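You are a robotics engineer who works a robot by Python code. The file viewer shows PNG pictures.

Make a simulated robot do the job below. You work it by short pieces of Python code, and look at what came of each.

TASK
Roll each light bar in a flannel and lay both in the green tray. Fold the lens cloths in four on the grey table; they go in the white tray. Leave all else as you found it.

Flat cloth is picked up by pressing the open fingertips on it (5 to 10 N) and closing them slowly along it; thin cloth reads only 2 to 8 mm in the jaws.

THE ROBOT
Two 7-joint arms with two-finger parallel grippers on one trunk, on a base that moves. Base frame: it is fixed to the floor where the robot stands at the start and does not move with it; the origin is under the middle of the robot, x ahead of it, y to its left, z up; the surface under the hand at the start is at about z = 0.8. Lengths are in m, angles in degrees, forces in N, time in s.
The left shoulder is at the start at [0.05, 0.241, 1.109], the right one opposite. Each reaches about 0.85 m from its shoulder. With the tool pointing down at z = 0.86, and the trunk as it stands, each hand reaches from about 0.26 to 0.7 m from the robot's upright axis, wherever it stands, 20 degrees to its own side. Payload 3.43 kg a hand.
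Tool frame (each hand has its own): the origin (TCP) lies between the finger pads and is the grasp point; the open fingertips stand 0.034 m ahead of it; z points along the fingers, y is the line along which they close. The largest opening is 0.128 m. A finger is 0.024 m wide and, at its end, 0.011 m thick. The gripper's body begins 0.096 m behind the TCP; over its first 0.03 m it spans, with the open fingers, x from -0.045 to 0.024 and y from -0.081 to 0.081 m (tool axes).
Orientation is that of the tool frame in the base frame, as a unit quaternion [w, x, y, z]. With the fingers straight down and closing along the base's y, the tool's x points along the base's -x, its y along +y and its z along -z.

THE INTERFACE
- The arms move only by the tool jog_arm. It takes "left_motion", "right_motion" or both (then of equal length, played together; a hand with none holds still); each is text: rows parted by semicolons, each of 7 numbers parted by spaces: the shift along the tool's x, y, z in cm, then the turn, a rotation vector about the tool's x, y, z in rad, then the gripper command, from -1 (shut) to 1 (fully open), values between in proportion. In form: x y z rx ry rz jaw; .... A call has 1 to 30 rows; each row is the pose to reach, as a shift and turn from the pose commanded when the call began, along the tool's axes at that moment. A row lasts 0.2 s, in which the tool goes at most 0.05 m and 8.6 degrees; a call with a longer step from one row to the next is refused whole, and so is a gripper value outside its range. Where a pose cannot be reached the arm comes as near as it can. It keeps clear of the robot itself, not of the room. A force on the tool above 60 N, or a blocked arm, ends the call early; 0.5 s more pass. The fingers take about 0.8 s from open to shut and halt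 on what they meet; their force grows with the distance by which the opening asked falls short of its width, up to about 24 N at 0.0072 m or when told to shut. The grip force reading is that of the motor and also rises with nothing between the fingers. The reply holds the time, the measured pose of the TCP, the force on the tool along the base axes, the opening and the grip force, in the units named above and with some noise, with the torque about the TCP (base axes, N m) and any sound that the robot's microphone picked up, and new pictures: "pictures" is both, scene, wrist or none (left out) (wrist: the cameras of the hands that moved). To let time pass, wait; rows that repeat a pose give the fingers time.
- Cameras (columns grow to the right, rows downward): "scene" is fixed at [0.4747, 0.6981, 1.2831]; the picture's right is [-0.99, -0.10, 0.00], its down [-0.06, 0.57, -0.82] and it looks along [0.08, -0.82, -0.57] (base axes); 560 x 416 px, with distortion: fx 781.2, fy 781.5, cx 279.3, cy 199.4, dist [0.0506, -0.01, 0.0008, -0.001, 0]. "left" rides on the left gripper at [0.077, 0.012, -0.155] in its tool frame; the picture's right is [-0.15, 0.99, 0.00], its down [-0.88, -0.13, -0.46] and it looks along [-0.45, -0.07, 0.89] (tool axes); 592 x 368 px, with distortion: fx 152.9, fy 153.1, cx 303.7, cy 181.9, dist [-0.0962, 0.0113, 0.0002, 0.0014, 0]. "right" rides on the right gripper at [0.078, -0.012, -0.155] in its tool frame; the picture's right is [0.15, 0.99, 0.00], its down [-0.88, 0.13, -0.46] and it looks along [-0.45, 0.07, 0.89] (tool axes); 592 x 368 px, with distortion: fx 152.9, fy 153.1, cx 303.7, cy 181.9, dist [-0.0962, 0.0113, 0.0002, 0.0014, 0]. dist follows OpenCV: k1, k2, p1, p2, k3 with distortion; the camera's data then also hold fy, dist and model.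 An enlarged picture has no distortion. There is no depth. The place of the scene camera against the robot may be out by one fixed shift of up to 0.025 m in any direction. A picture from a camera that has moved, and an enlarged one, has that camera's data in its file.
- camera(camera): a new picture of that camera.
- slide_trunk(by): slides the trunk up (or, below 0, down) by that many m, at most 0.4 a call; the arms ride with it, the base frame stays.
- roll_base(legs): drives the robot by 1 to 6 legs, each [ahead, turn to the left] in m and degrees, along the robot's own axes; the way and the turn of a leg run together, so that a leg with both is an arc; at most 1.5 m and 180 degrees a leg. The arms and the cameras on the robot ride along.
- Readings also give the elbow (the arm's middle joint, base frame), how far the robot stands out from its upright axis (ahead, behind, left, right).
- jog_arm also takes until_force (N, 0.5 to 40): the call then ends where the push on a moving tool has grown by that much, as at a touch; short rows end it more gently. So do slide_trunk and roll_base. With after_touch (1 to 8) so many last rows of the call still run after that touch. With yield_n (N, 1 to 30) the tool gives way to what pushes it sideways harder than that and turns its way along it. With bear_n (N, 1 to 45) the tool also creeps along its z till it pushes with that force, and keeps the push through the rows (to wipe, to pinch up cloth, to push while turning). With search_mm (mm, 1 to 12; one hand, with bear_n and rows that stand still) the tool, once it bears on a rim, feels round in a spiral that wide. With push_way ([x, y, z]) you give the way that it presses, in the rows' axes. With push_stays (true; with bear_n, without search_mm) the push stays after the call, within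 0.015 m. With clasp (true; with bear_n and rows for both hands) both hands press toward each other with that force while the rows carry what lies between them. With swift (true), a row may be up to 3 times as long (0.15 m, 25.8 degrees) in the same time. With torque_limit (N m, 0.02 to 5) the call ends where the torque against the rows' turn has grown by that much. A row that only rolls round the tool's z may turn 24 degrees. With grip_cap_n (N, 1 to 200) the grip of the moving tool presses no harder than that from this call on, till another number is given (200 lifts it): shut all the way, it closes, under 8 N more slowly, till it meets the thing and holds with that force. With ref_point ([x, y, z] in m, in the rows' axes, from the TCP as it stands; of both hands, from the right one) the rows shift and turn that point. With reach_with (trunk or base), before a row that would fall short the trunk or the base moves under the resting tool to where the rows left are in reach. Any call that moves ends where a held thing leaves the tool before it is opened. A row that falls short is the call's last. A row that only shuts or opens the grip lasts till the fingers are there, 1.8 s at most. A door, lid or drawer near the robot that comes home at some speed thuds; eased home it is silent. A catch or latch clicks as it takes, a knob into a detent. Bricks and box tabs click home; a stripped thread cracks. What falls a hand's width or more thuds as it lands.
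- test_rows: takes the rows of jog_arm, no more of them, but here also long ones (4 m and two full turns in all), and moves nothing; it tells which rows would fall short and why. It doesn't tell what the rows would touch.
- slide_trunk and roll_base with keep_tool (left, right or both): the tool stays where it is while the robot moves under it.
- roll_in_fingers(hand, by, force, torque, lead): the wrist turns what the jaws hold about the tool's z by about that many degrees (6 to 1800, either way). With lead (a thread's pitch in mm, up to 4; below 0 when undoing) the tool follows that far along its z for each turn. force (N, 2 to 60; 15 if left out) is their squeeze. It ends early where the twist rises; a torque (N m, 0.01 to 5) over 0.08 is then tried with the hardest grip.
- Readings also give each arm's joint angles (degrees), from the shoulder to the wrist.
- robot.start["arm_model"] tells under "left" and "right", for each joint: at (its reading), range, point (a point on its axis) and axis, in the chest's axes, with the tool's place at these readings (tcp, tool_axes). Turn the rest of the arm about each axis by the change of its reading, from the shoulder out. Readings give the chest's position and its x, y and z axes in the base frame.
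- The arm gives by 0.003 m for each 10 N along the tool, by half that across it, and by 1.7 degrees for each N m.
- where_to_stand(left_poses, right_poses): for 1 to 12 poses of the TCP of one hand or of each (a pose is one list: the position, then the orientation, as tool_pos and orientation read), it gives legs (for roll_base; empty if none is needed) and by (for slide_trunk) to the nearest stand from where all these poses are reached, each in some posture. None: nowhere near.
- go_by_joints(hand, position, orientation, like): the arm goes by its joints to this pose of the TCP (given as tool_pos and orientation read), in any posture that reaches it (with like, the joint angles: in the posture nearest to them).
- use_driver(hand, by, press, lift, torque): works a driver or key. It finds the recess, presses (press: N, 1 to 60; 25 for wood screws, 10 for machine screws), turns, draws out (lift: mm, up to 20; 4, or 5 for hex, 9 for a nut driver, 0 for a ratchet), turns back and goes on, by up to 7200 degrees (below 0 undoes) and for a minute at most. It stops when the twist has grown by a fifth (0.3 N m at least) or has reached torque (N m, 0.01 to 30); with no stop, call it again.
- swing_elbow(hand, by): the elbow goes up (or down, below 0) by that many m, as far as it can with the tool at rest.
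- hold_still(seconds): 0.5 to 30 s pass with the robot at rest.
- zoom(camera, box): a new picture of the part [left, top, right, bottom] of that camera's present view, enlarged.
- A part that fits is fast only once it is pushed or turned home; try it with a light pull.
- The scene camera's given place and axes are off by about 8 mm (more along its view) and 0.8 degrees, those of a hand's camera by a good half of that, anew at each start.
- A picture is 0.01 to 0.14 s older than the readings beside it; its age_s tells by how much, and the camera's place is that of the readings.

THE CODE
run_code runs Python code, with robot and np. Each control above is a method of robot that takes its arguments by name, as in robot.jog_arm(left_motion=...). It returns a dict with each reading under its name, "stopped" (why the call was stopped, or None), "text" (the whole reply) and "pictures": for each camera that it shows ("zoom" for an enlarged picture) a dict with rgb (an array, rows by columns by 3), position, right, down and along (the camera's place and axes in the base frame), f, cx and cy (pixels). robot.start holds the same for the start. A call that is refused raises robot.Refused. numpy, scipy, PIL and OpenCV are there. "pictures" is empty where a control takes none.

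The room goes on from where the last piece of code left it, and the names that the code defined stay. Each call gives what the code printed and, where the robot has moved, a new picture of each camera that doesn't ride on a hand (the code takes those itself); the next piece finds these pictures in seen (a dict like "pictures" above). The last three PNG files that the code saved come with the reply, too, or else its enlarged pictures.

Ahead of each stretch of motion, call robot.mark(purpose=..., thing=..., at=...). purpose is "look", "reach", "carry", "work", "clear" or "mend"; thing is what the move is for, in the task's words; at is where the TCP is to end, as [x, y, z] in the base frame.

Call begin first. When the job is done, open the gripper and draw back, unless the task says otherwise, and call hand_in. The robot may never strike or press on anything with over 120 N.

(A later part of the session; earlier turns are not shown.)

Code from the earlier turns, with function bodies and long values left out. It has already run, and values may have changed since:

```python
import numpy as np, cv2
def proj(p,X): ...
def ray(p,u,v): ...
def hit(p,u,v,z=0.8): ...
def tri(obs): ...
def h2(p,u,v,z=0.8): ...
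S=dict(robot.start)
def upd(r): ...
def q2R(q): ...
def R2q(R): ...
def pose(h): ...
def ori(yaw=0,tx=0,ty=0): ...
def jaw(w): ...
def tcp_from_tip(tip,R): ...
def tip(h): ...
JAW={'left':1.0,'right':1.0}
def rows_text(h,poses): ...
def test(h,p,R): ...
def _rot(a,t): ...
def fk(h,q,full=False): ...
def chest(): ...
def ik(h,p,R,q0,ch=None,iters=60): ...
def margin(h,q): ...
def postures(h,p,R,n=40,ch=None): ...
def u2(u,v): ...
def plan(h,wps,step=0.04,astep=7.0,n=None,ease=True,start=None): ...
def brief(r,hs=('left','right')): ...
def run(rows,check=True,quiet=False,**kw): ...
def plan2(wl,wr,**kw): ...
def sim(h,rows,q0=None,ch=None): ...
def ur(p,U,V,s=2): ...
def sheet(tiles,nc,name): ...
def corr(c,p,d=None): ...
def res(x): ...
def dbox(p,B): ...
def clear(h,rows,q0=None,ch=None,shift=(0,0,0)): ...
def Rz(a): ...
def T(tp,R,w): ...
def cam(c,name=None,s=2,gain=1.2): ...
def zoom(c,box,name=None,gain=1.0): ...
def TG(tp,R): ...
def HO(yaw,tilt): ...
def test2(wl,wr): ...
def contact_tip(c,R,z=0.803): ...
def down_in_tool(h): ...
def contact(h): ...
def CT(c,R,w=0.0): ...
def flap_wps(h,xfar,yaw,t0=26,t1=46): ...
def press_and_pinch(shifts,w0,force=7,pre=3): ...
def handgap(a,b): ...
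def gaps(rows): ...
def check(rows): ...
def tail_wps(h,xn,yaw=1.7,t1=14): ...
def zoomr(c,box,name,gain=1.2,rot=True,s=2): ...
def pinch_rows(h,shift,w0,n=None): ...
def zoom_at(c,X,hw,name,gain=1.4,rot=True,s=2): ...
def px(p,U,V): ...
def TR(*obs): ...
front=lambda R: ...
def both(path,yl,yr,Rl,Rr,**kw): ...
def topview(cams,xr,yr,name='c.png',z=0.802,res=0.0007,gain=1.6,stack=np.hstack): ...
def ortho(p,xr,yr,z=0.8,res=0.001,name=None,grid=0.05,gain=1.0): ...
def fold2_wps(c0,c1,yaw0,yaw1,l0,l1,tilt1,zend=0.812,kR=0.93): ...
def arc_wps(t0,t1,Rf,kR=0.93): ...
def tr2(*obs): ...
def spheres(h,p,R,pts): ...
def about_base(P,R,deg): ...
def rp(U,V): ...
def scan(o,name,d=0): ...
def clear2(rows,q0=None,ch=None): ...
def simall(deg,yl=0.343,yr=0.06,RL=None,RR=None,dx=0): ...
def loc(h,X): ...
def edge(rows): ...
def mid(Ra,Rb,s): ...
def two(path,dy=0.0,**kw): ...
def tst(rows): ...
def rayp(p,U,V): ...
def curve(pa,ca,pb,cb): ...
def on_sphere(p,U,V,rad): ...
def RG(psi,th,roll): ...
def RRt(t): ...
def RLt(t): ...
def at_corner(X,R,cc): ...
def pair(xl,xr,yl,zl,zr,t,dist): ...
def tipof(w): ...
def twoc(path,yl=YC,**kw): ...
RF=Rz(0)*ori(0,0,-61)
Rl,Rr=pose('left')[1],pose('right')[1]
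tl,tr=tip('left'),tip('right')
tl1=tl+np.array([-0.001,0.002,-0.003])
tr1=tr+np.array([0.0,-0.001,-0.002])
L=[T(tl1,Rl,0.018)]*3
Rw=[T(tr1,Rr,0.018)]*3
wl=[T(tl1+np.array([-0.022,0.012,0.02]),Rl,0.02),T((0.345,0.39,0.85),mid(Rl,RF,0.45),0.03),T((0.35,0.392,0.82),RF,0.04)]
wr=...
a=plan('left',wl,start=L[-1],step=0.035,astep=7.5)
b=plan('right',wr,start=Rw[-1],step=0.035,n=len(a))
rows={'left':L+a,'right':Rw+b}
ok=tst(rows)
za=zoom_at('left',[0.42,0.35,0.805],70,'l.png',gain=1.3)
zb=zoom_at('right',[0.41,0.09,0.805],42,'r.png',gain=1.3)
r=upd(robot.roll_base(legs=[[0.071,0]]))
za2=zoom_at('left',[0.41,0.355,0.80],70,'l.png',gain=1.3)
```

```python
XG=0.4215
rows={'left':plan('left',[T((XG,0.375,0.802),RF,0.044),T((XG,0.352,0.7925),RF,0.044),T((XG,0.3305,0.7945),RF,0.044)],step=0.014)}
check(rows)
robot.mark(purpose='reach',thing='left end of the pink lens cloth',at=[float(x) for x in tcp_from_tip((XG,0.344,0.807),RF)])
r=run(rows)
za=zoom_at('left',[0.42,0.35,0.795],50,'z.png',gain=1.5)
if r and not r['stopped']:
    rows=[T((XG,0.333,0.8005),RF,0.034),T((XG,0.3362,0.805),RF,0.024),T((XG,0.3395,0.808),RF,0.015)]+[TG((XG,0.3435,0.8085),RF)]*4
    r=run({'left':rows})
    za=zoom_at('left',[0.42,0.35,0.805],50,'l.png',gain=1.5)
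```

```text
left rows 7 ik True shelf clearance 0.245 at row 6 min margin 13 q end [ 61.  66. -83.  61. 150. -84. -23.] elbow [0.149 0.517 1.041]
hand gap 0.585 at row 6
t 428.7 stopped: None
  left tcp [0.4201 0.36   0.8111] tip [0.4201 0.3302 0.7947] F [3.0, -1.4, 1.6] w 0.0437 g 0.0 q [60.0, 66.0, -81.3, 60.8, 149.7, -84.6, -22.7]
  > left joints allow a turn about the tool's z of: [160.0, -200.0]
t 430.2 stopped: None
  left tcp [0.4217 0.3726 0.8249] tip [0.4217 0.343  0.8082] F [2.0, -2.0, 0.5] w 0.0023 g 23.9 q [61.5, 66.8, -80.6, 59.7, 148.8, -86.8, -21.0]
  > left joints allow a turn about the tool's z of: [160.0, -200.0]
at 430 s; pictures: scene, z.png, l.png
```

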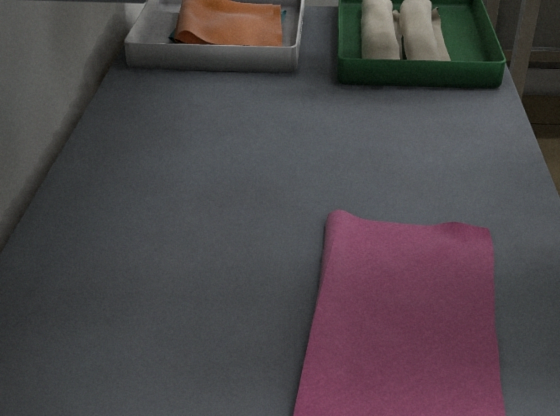

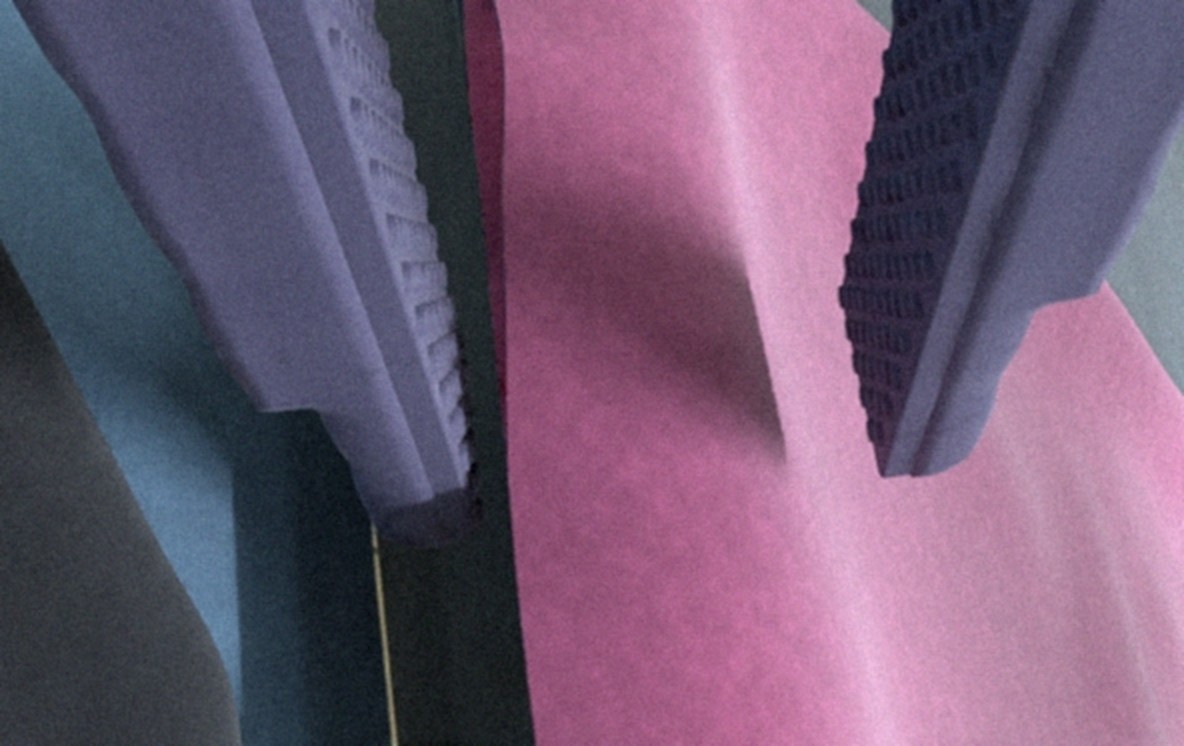

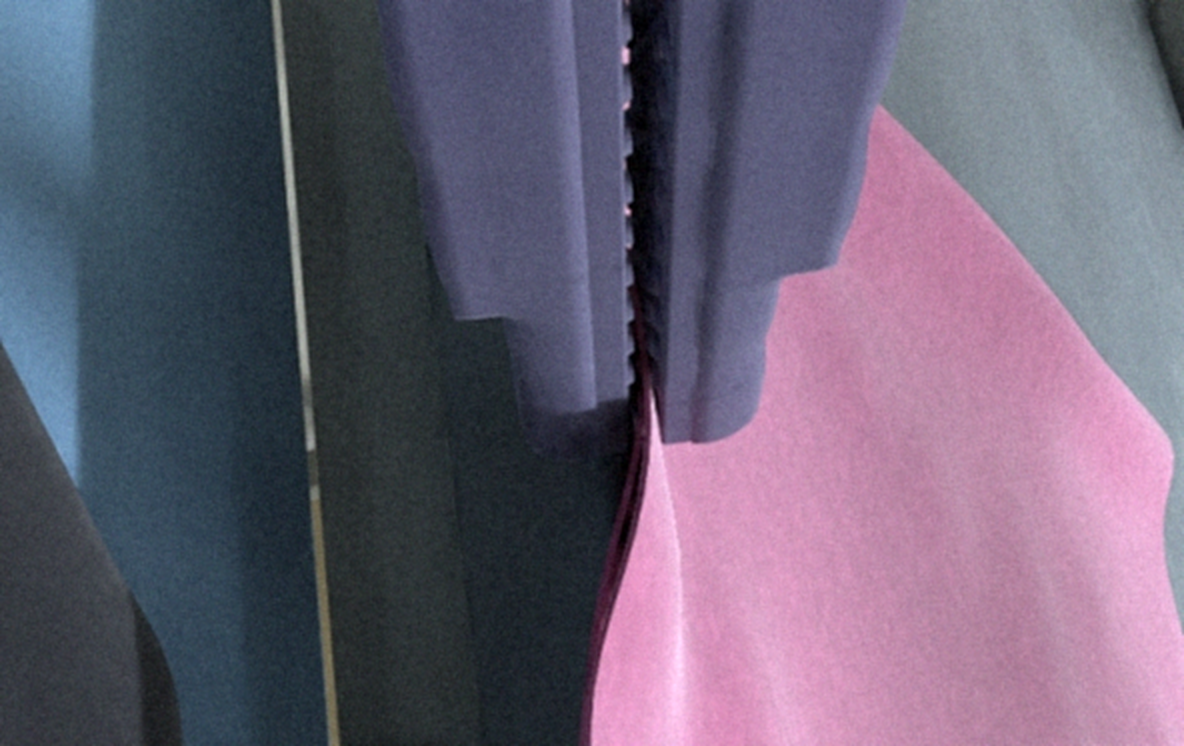

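```python
t0=tip('left'); t1=np.array([0.411,0.059,0.819])
W=arc_wps(t0,t1,lambda s:Rz(-3*s)*ori(0,0,-61+103*min(1,s*1.05)))
rows={'left':plan('left',W,step=0.028)}
check(rows); ok=tst(rows)
robot.mark(purpose='work',thing='pink lens cloth',at=[float(x) for x in W[-1][0]])
if ok: r=run(rows)
za=zoom_at('left',[0.40,0.10,0.81],85,'l.png',gain=1.5); ps=zoom_at('scene',[0.41,0.12,0.81],120,'s.png',gain=1.5)
```

```text
left rows 21 ik True shelf clearance 0.084 at row 7 min margin 2 q end [  91.  -13. -110.   66.   89. -113.   74.] elbow [0.32  0.154 1.109]
hand gap 0.085 at row 20
every row is in reach
t 434.8 stopped: None
  left tcp [0.4079 0.0366 0.8447] tip [0.4093 0.0592 0.8194] F [-2.6, 0.5, -0.3] w 0.0023 g 23.7 q [97.9, -15.5, -118.6, 67.6, 98.5, -105.5, 74.4]
  > left joints allow a turn about the tool's z of: [240.0, -90.0]
at 435 s; pictures: scene, l.png, s.png
```

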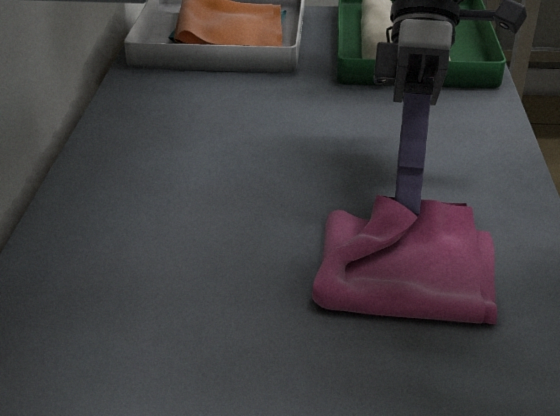

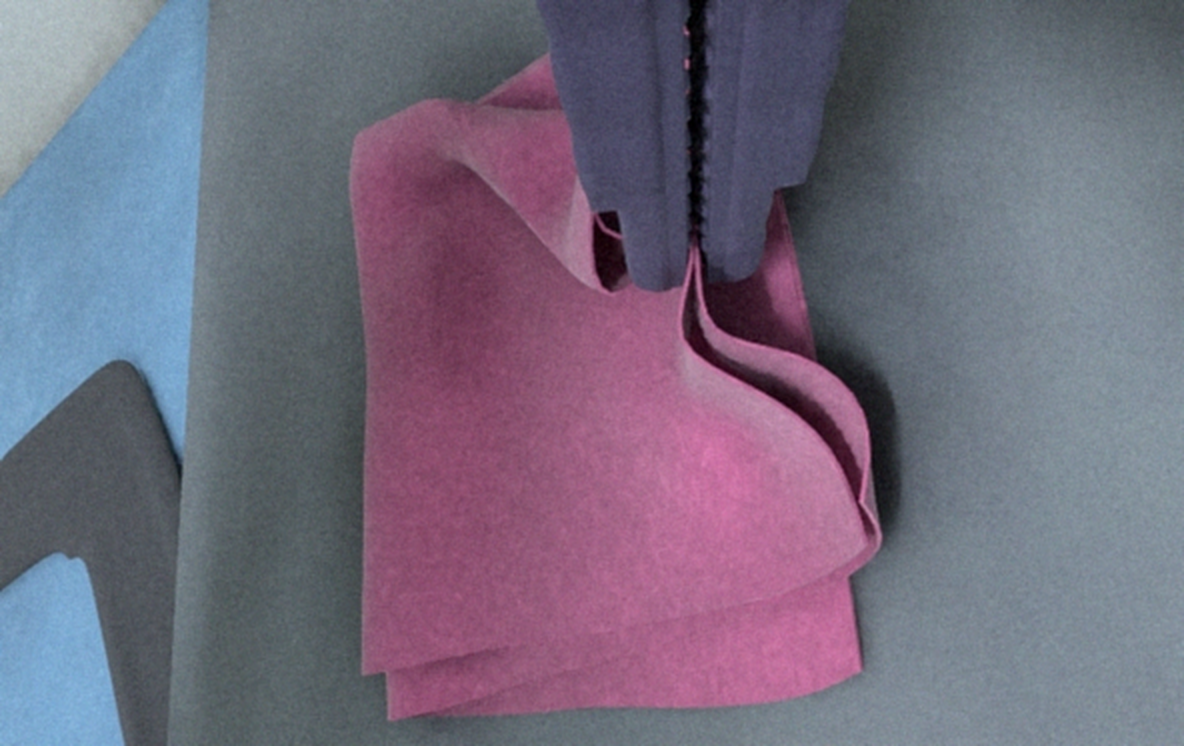

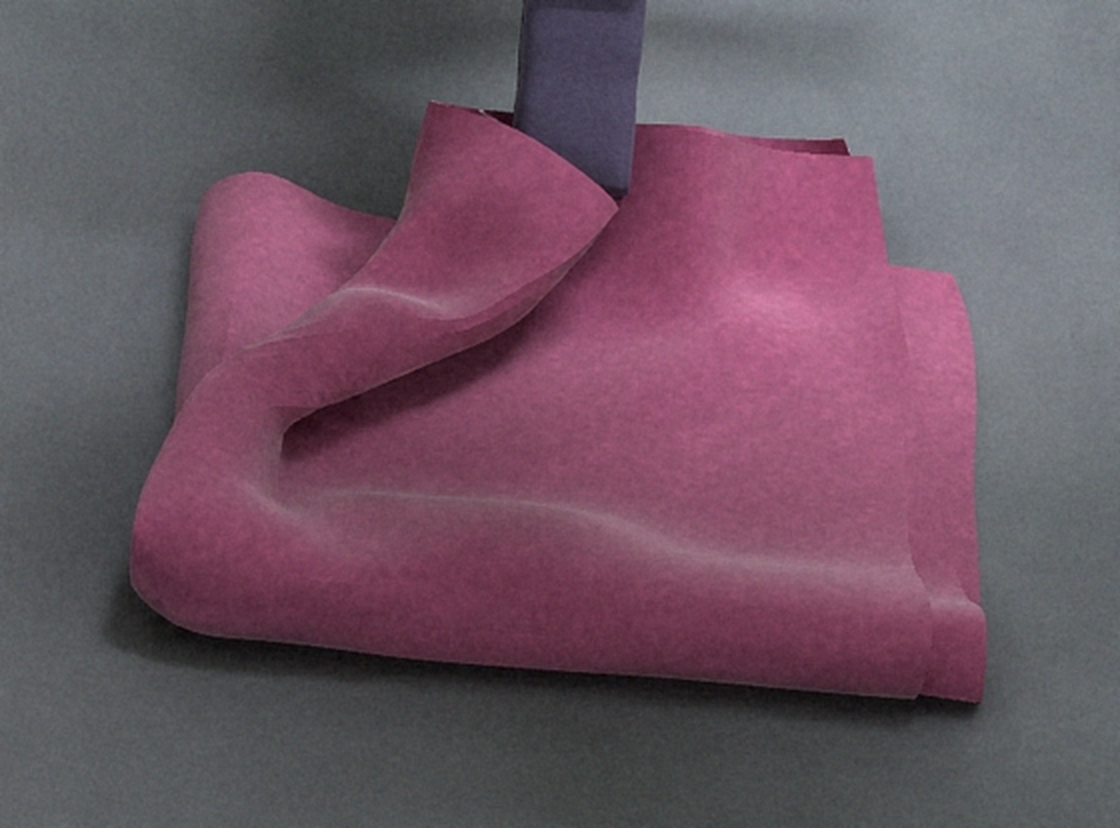

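```python
Rl=pose('left')[1]; tl=tip('left')+np.array([-0.001,0.0,0.0])
L=[T(tl+np.array([0,0,0.002]),Rl,0.02)]*3
Rm=Rz(-3)*ori(0,0,28)
L+=plan('left',[T(tl+np.array([0,-0.028,0.012]),Rz(-3)*ori(0,0,39),0.024),T(tl+np.array([-0.005,-0.035,0.06]),Rm,0.024)],start=L[-1],step=0.025)
rows={'left':L}; check(rows)
robot.mark(purpose='clear',thing='pink lens cloth',at=[float(x) for x in L[-1][0]])
r=run(rows)
za=zoom_at('left',[0.41,0.11,0.81],75,'l.png',gain=1.5); ps=zoom_at('scene',[0.41,0.12,0.81],120,'s.png',gain=1.5); zb=zoom_at('right',[0.41,0.09,0.81],45,'r.png')
```

```text
left rows 8 ik True shelf clearance 0.106 at row 7 min margin 5 q end [ 106.   -8. -108.   75.  103. -103.   75.] elbow [0.317 0.18  1.185]
hand gap 0.066 at row 6
t 436.9 stopped: None
  left tcp [0.4035 0.0085 0.9105] tip [0.4042 0.0244 0.8805] F [-1.8, 0.9, -0.6] w 0.0242 g 0.1 q [104.7, -7.9, -106.3, 74.5, 102.4, -103.9, 74.7]
  > left joints allow a turn about the tool's z of: [240.0, -100.0]
at 437 s; pictures: scene, l.png, s.png, r.png
```

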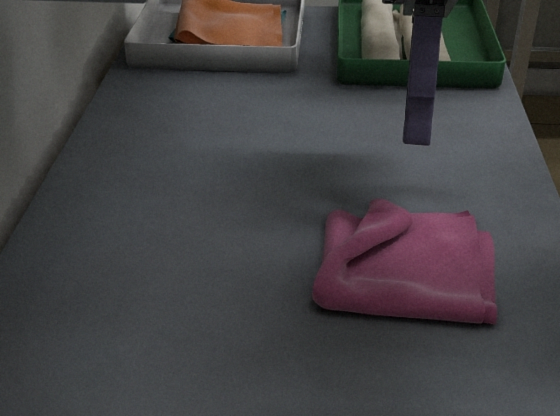

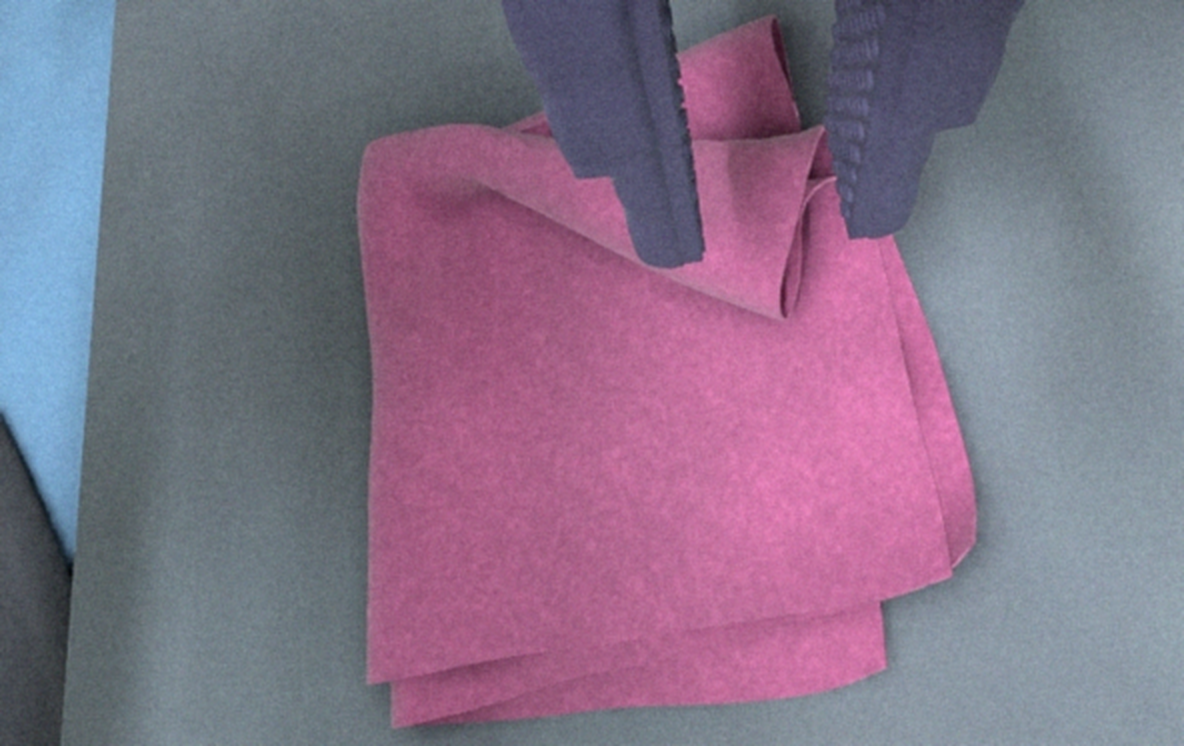

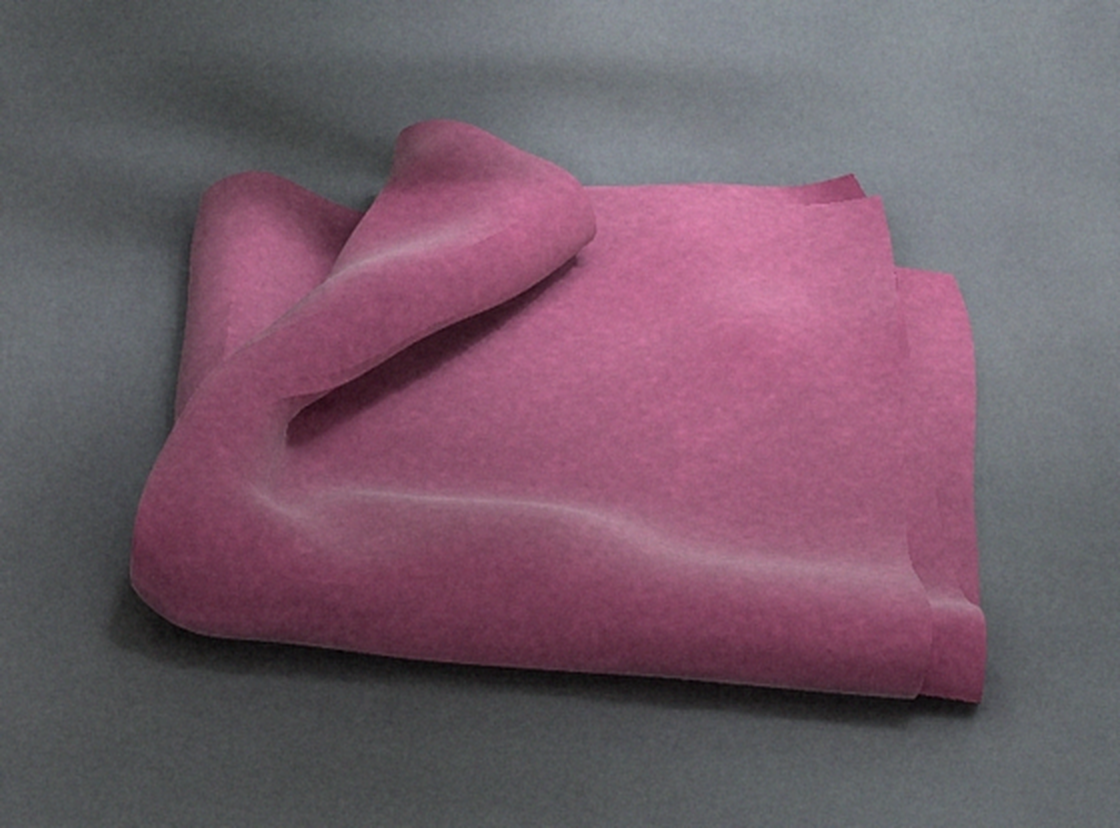

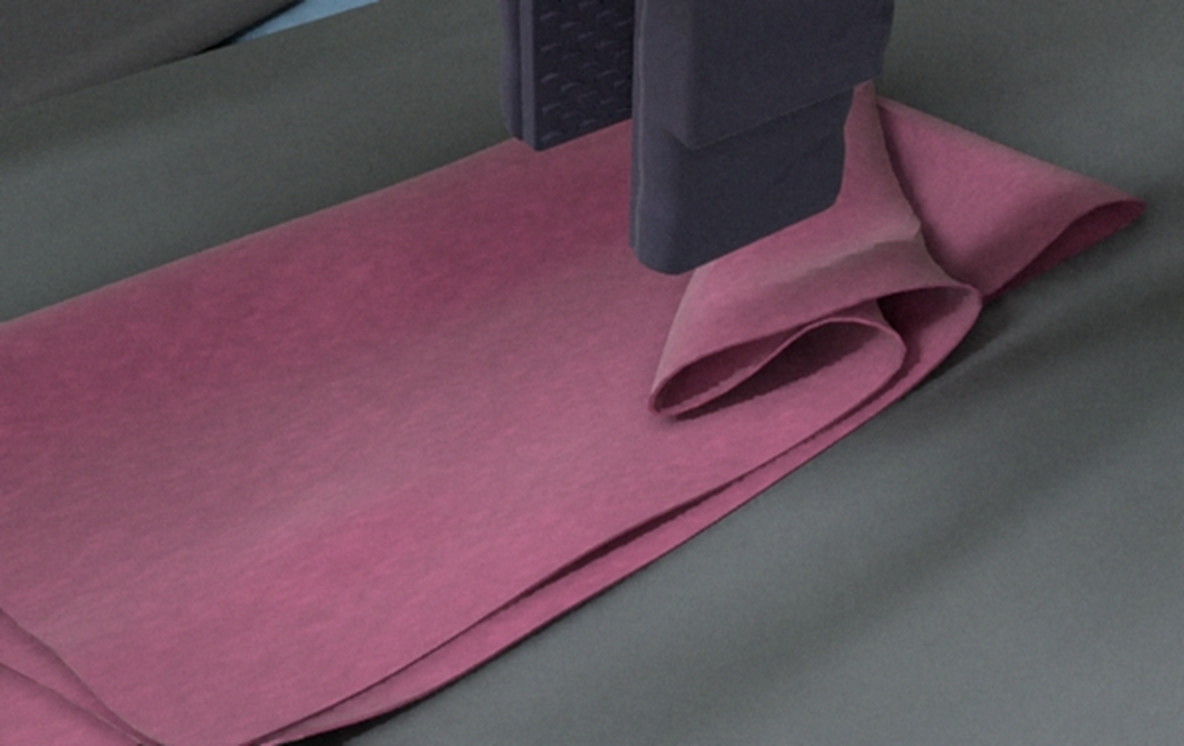

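```python
print('tip',TR((za,784,318),(ps,596,232),(zb,652,408)))
print('fold end',TR((za,824,126),(zb,978,293)))
print('near corners',TR((za,952,575),(ps,878,198)),hit(za,*px(za,886,668),0.804),hit(za,*px(za,975,540),0.812))
print('nose',hit(za,*px(za,650,265),0.812),hit(za,*px(za,480,182),0.815))
RB=Rz(-18)*ori(0,8,0)
wp=[T((0.385,0.07,0.862),mid(pose('left')[1],RB,0.7),0.018),T((0.381,0.086,0.825),RB,0.018),T((0.389,0.085,0.8105),RB,0.018),T((0.412,0.081,0.8105),RB,0.018),T((0.438,0.075,0.815),RB,0.018),T((0.463,0.069,0.824),RB,0.018),T((0.483,0.064,0.837),RB,0.018),T((0.47,0.062,0.875),RB,0.018),T((0.425,0.08,0.91),RB,0.018)]
rows={'left':plan('left',wp,step=0.018,astep=7.8)}
check(rows); ok=tst(rows)
```

```text
tip (array([0.4019, 0.0575, 0.811 ]), np.float64(1.9))
fold end (array([0.4449, 0.0356, 0.8123]), np.float64(0.6))
near corners (array([0.3397, 0.033 , 0.807 ]), np.float64(0.6)) [0.3252 0.0534 0.804 ] [0.3446 0.0246 0.812 ]
nose [0.4269 0.0914 0.812 ] [0.4685 0.1416 0.815 ]
left rows 22 ik True shelf clearance 0.057 at row 14 min margin 13 q end [107.  29. -98. 105.  98. -83.  57.] elbow [0.291 0.375 1.188]
hand gap 0.089 at row 0
every row is in reach
at 437 s; pictures: scene
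```

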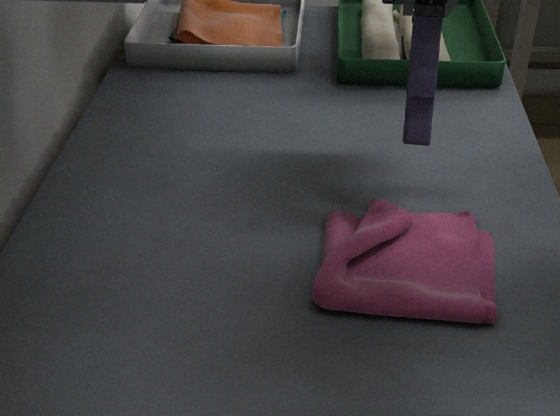

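```python
def RBt(t): return Rz(-18)*ori(0,t,0)
wp=[T((0.385,0.07,0.86),mid(pose('left')[1],RBt(0),0.7),0.018),T((0.379,0.085,0.822),RBt(0),0.018),T((0.387,0.084,0.8072),RBt(0),0.018),T((0.412,0.08,0.8072),RBt(0),0.018),T((0.437,0.074,0.812),RBt(2),0.018),T((0.462,0.068,0.822),RBt(7),0.018),T((0.483,0.063,0.836),RBt(10),0.018),T((0.47,0.062,0.875),RBt(10),0.018),T((0.425,0.08,0.91),RBt(10),0.018)]
rows={'left':plan('left',wp,step=0.018,astep=7.8)}
check(rows); ok=tst(rows)
robot.mark(purpose='mend',thing='flopped corner of the pink lens cloth',at=[float(x) for x in wp[6][0]])
if ok: r=run(rows)
za=zoom_at('left',[0.41,0.11,0.81],75,'l.png',gain=1.5); ps=zoom_at('scene',[0.41,0.12,0.81],120,'s.png',gain=1.5); zb=zoom_at('right',[0.41,0.09,0.81],45,'r.png')
```

```text
left rows 22 ik True shelf clearance 0.066 at row 14 min margin 13 q end [106.  30. -97. 107.  95. -82.  59.] elbow [0.289 0.381 1.185]
hand gap 0.089 at row 0
every row is in reach
t 441.7 stopped: None
  left tcp [0.4188 0.0816 0.9431] tip [0.4245 0.0797 0.9096] F [0.6, 0.0, 1.5] w 0.0182 g 0.2 q [106.3, 30.1, -96.6, 107.6, 95.3, -82.1, 58.9]
  > left joints allow a turn about the tool's z of: [230.0, -110.0]
at 442 s; pictures: scene, l.png, s.png, r.png
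```

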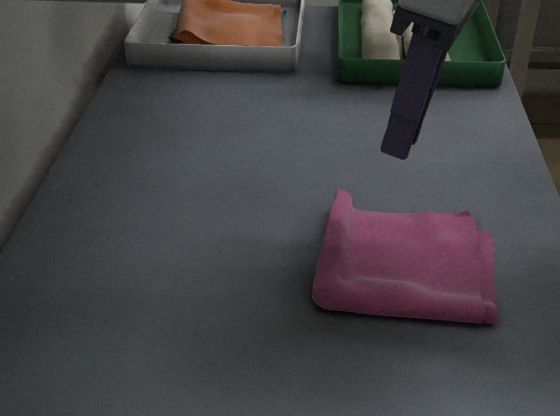

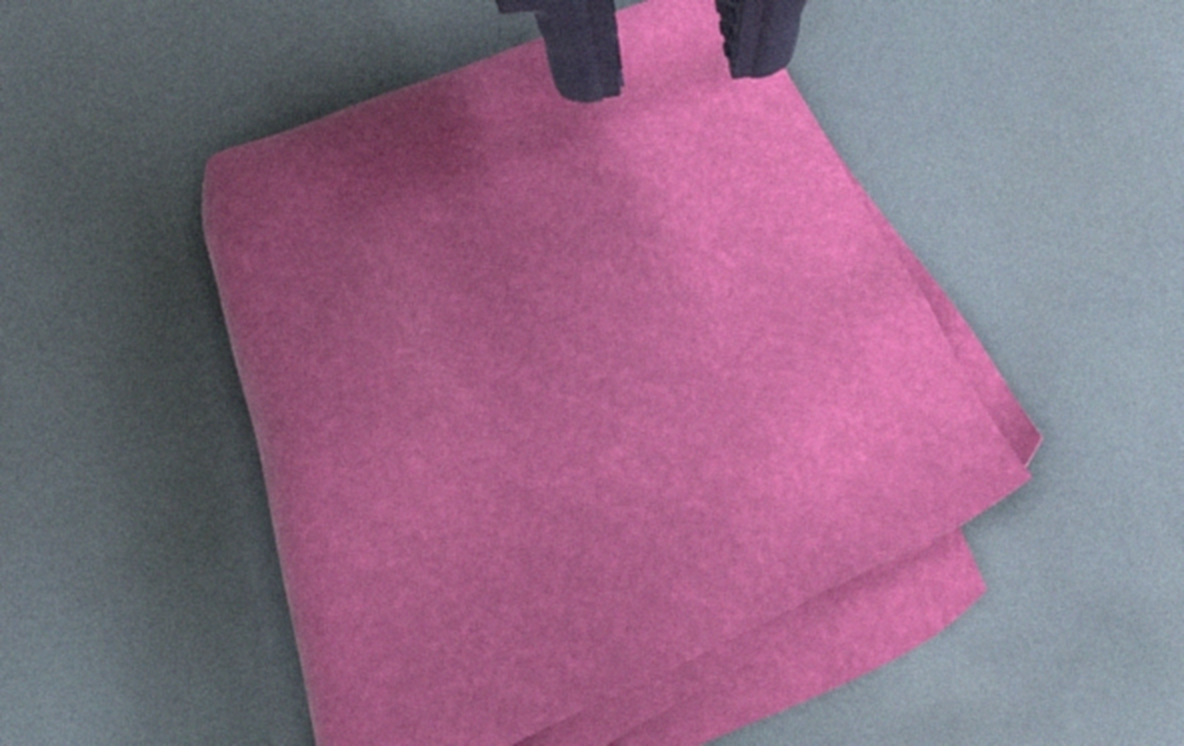

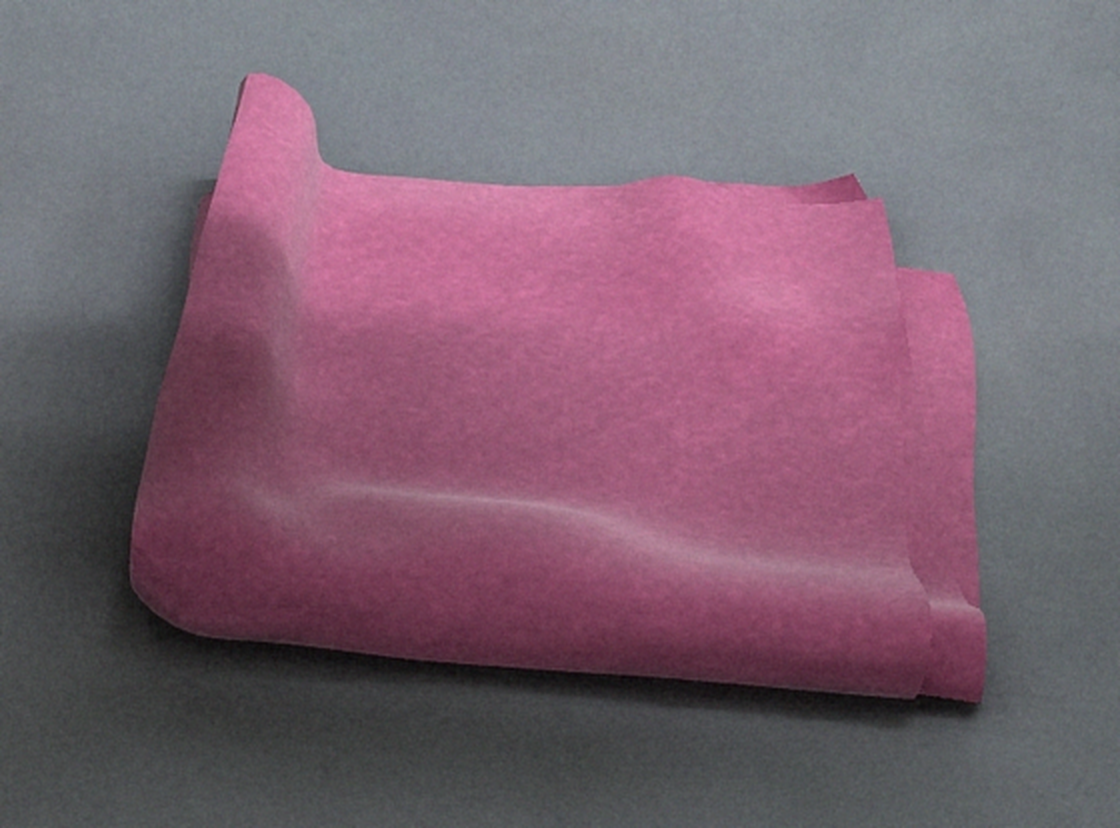

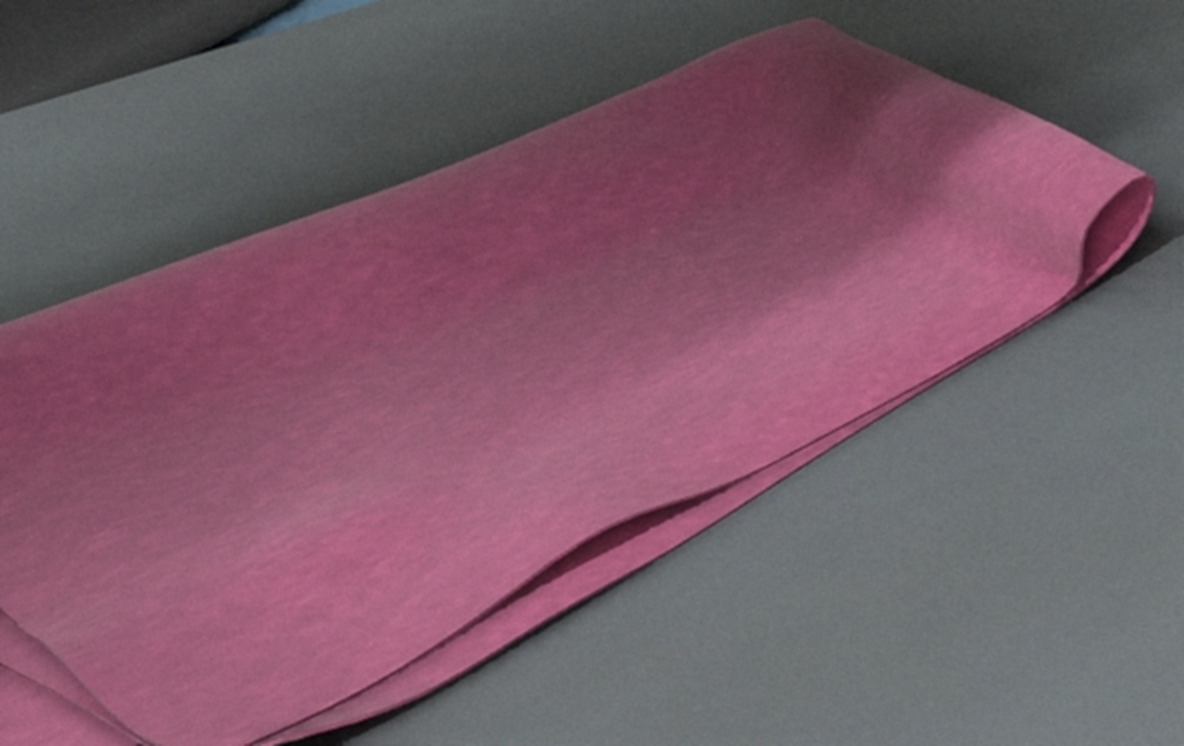

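```python
print(hit(ps,*px(ps,915,698),0.803),hit(ps,*px(ps,200,634),0.803))
RT=Rz(-2)*ori(0,50,-2.5)
RP=HO(-5,40)
wl=[T((0.42,0.19,1.02),mid(pose('left')[1],RP,0.5),0.03),T((0.42,0.32,1.10),RP,0.04)]
Ph,Rh=about_base((0.416,0.172,0.865),RT,-20)
wr=[T(Ph+np.array([0.0,-0.13,0.06]),mid(pose('right')[1],Rh,0.6),0.04),T(Ph,Rh,0.04)]
a=plan('left',wl,step=0.04); b=plan('right',wr,step=0.04)
n=max(len(a),len(b)+2)
rows={'left':plan('left',wl,n=n),'right':[(*pose('right'),JAW['right'])]*2+plan('right',wr,n=n-2)}
g=check(rows); clear2(rows['left']); ok=tst(rows)
ch=(chest()[0],Rz(20).as_matrix()@chest()[1])
o=sim('left',rows['left']); P,R=about_base(*rows['left'][-1][:2],20); clear2([(P,R,0)],q0=o[-1][0],ch=ch); print(P)
```

```text
[0.3479 0.1868 0.803 ] [0.4794 0.1829 0.803 ]
left rows 13 ik True shelf clearance 0.096 at row 0 min margin 18 q end [126.  78. -85. 126.  93. -90.  43.] elbow [0.086 0.541 1.159]
right rows 13 ik True shelf clearance 0.137 at row 0 min margin 3 q end [ 105.  -10. -114.  102. -115.   98.  -45.] elbow [ 0.317 -0.165  1.178]
hand gap 0.180 at row 12
left shelf-2 clearance 0.098 at row 12
every row is in reach
left shelf-2 clearance 0.092 at row 0
[0.2625 0.448  1.126 ]
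at 442 s; pictures: scene
```

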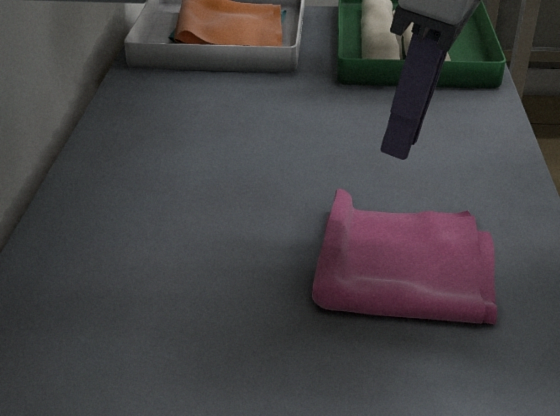

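```python
robot.mark(purpose='reach',thing='folded pink lens cloth',at=[float(x) for x in tcp_from_tip((0.416,0.172,0.812),RT)])
r=run(rows,quiet=True)
r=upd(robot.roll_base(legs=[[0,20]])); brief(r); print(S['chest position'])
zb=zoom_at('right',[0.41,0.165,0.81],60,'r.png')
```

```text
t 447.1 stopped: None
  left tcp [0.2634 0.4478 1.1265] tip [0.2845 0.4534 1.1004] F [-0.8, -1.8, -0.2] w 0.0383 g 0.1 q [123.5, 78.0, -81.5, 125.5, 92.5, -90.2, 43.4]
  right tcp [0.3886 0.173  0.8867] tip [0.4146 0.171  0.8649] F [-0.3, 1.3, -0.5] w 0.0408 g 0.1 q [104.4, -10.4, -113.5, 102.0, -115.7, 98.4, -45.5]
[-0.0273, 0.0002, 1.1086]
at 447 s; pictures: scene, r.png
```

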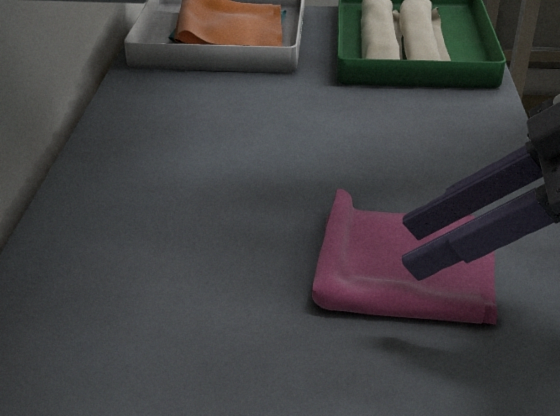

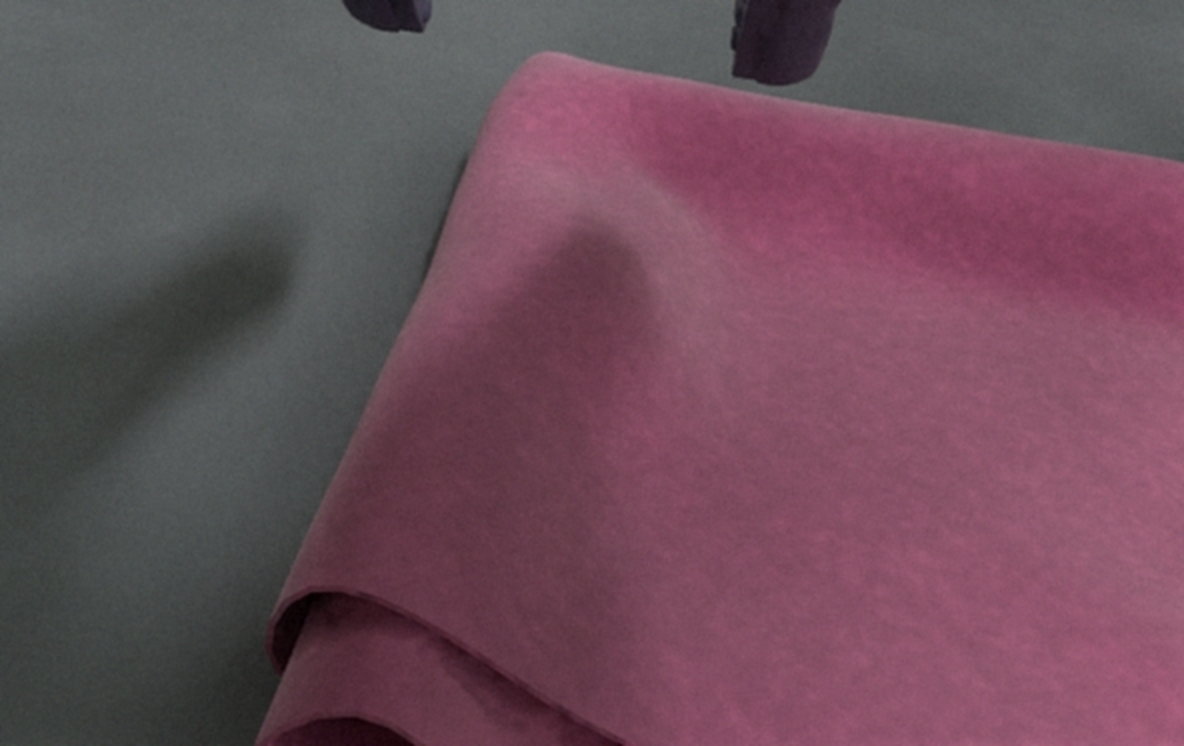

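```python
pts=np.array([hit(zb,*px(zb,U,V),0.809) for U,V in [(266,640),(380,375),(470,155)]]); print(pts)
yc=np.interp(0.412,pts[:,0],pts[:,1]); print(yc)
tp=contact_tip((0.412,yc-0.015),RT,0.8045)
r=run({'right':plan('right',[T(tp+np.array([0,0.002,0.025]),RT,0.04),T(tp,RT,0.04)],step=0.025)})
zb0=zoom_at('right',[0.41,0.175,0.81],60,'z.png')
if r and not r['stopped']:
    r=press_and_pinch({'right':[-0.0006,-0.017,0]},0.04,force=5,pre=2)
    zb=zoom_at('right',[0.41,0.165,0.81],70,'r.png')
```

```text
[[0.3468 0.1931 0.809 ]
 [0.3949 0.1918 0.809 ]
 [0.4659 0.1907 0.809 ]]
0.19156658754460762
t 448.4 stopped: None
  right tcp [0.3931 0.1785 0.8353] tip [0.4191 0.1766 0.8135] F [0.4, 0.4, 0.7] w 0.0408 g 0.1 q [98.7, -13.2, -119.4, 97.3, -119.9, 95.1, -43.3]
  > right joints allow a turn about the tool's z of: [230.0, -60.0]
t 450.7 stopped: None
  right tcp [0.3936 0.1616 0.8327] tip [0.4196 0.1599 0.8109] F [-1.3, 3.9, 4.9] w 0.0128 g 22.8 q [99.2, -11.0, -120.4, 101.6, -121.0, 95.0, -41.0]
  > right joints allow a turn about the tool's z of: [230.0, -70.0]
at 451 s; pictures: scene, z.png, r.png
```

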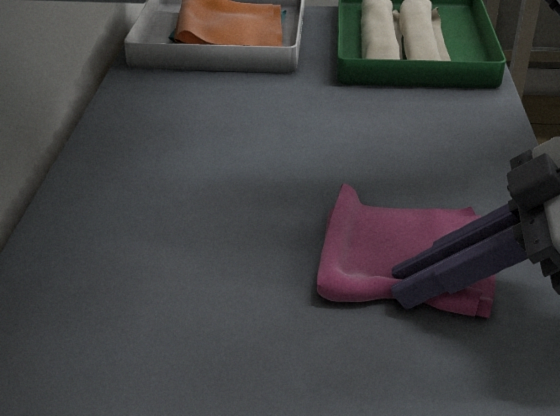

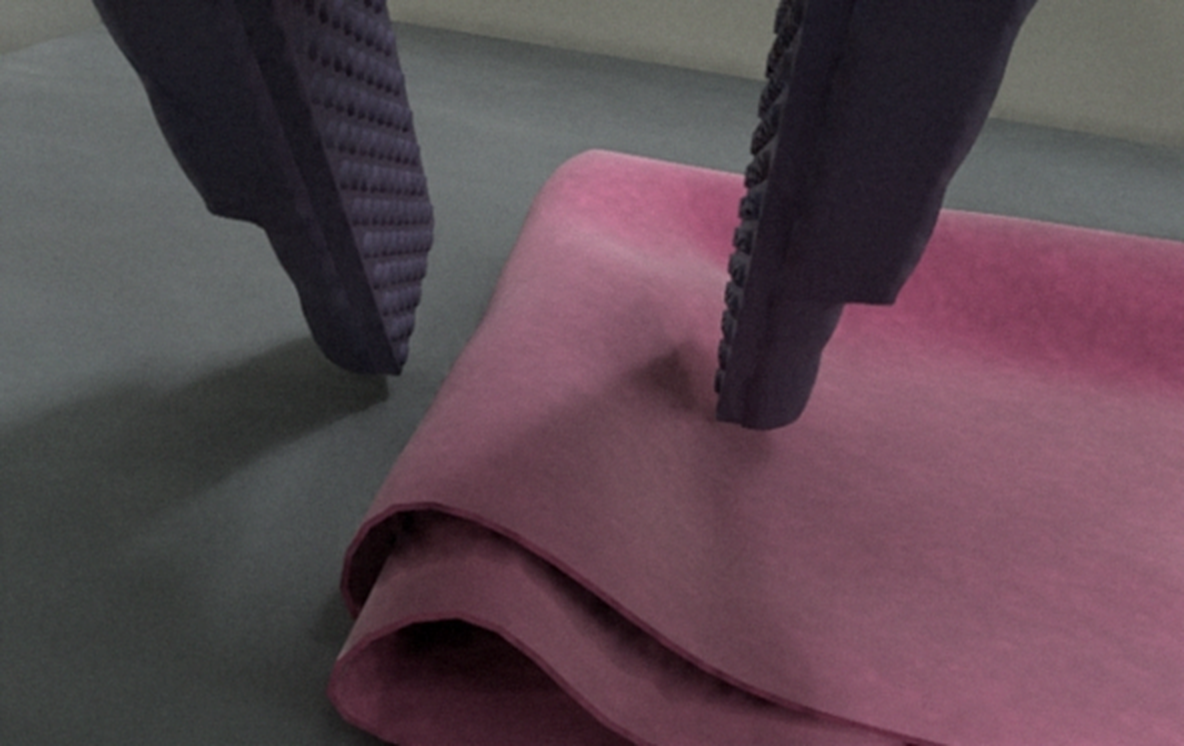

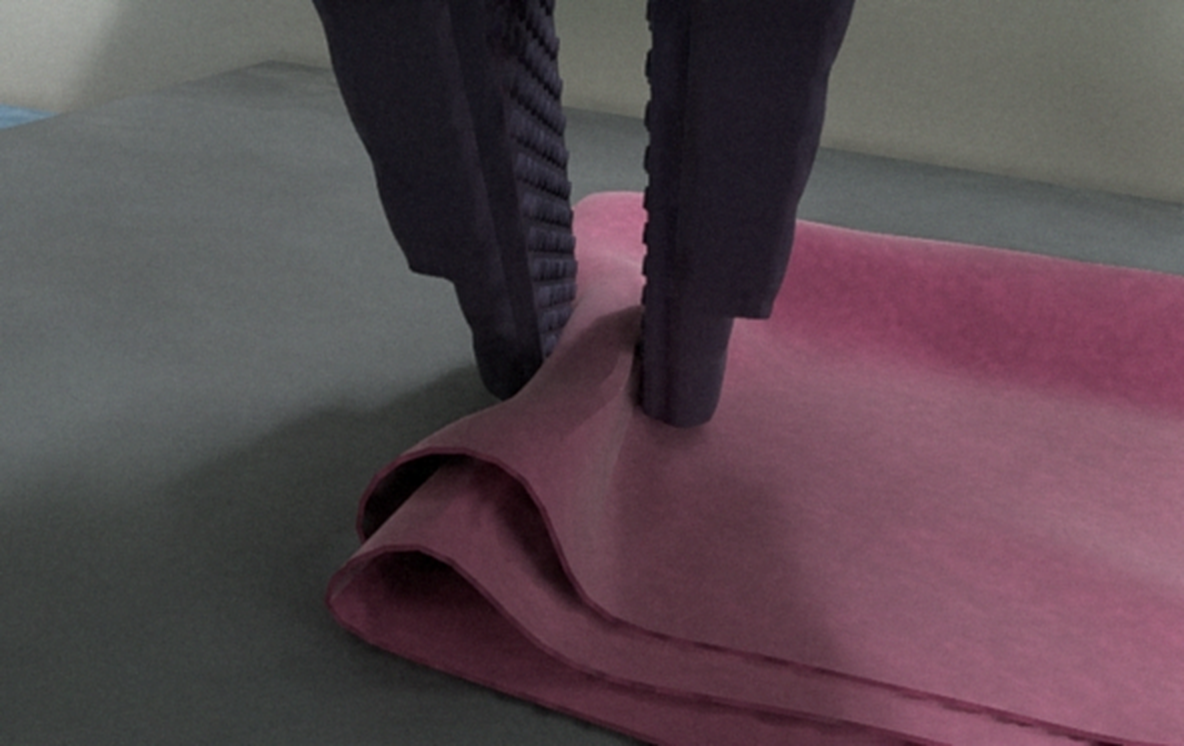

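```python
R50=HO(0,50)
wp=[TG((0.42,0.147,0.85),RT),TG((0.422,0.112,0.905),RT),TG((0.43,0.052,0.958),R50),TG((0.445,0.0,0.98),R50)]
robot.mark(purpose='carry',thing='folded pink lens cloth',at=[float(x) for x in wp[-1][0]])
r=run({'right':plan('right',wp,step=0.026)})
p=zoom_at('scene',[0.44,0.02,0.89],130,'s.png'); pr=zoom_at('right',[0.44,0.0,0.89],90,'r.png')
```

```text
t 453.6 stopped: None
  right tcp [0.4176 0.0002 0.9999] tip [0.4437 0.0001 0.9781] F [0.5, 3.3, -0.6] w 0.0126 g 22.1 q [126.4, 26.7, -110.7, 138.8, -110.0, 95.4, -50.9]
  > right joints allow a turn about the tool's z of: [230.0, -130.0]
at 454 s; pictures: scene, s.png, r.png
```

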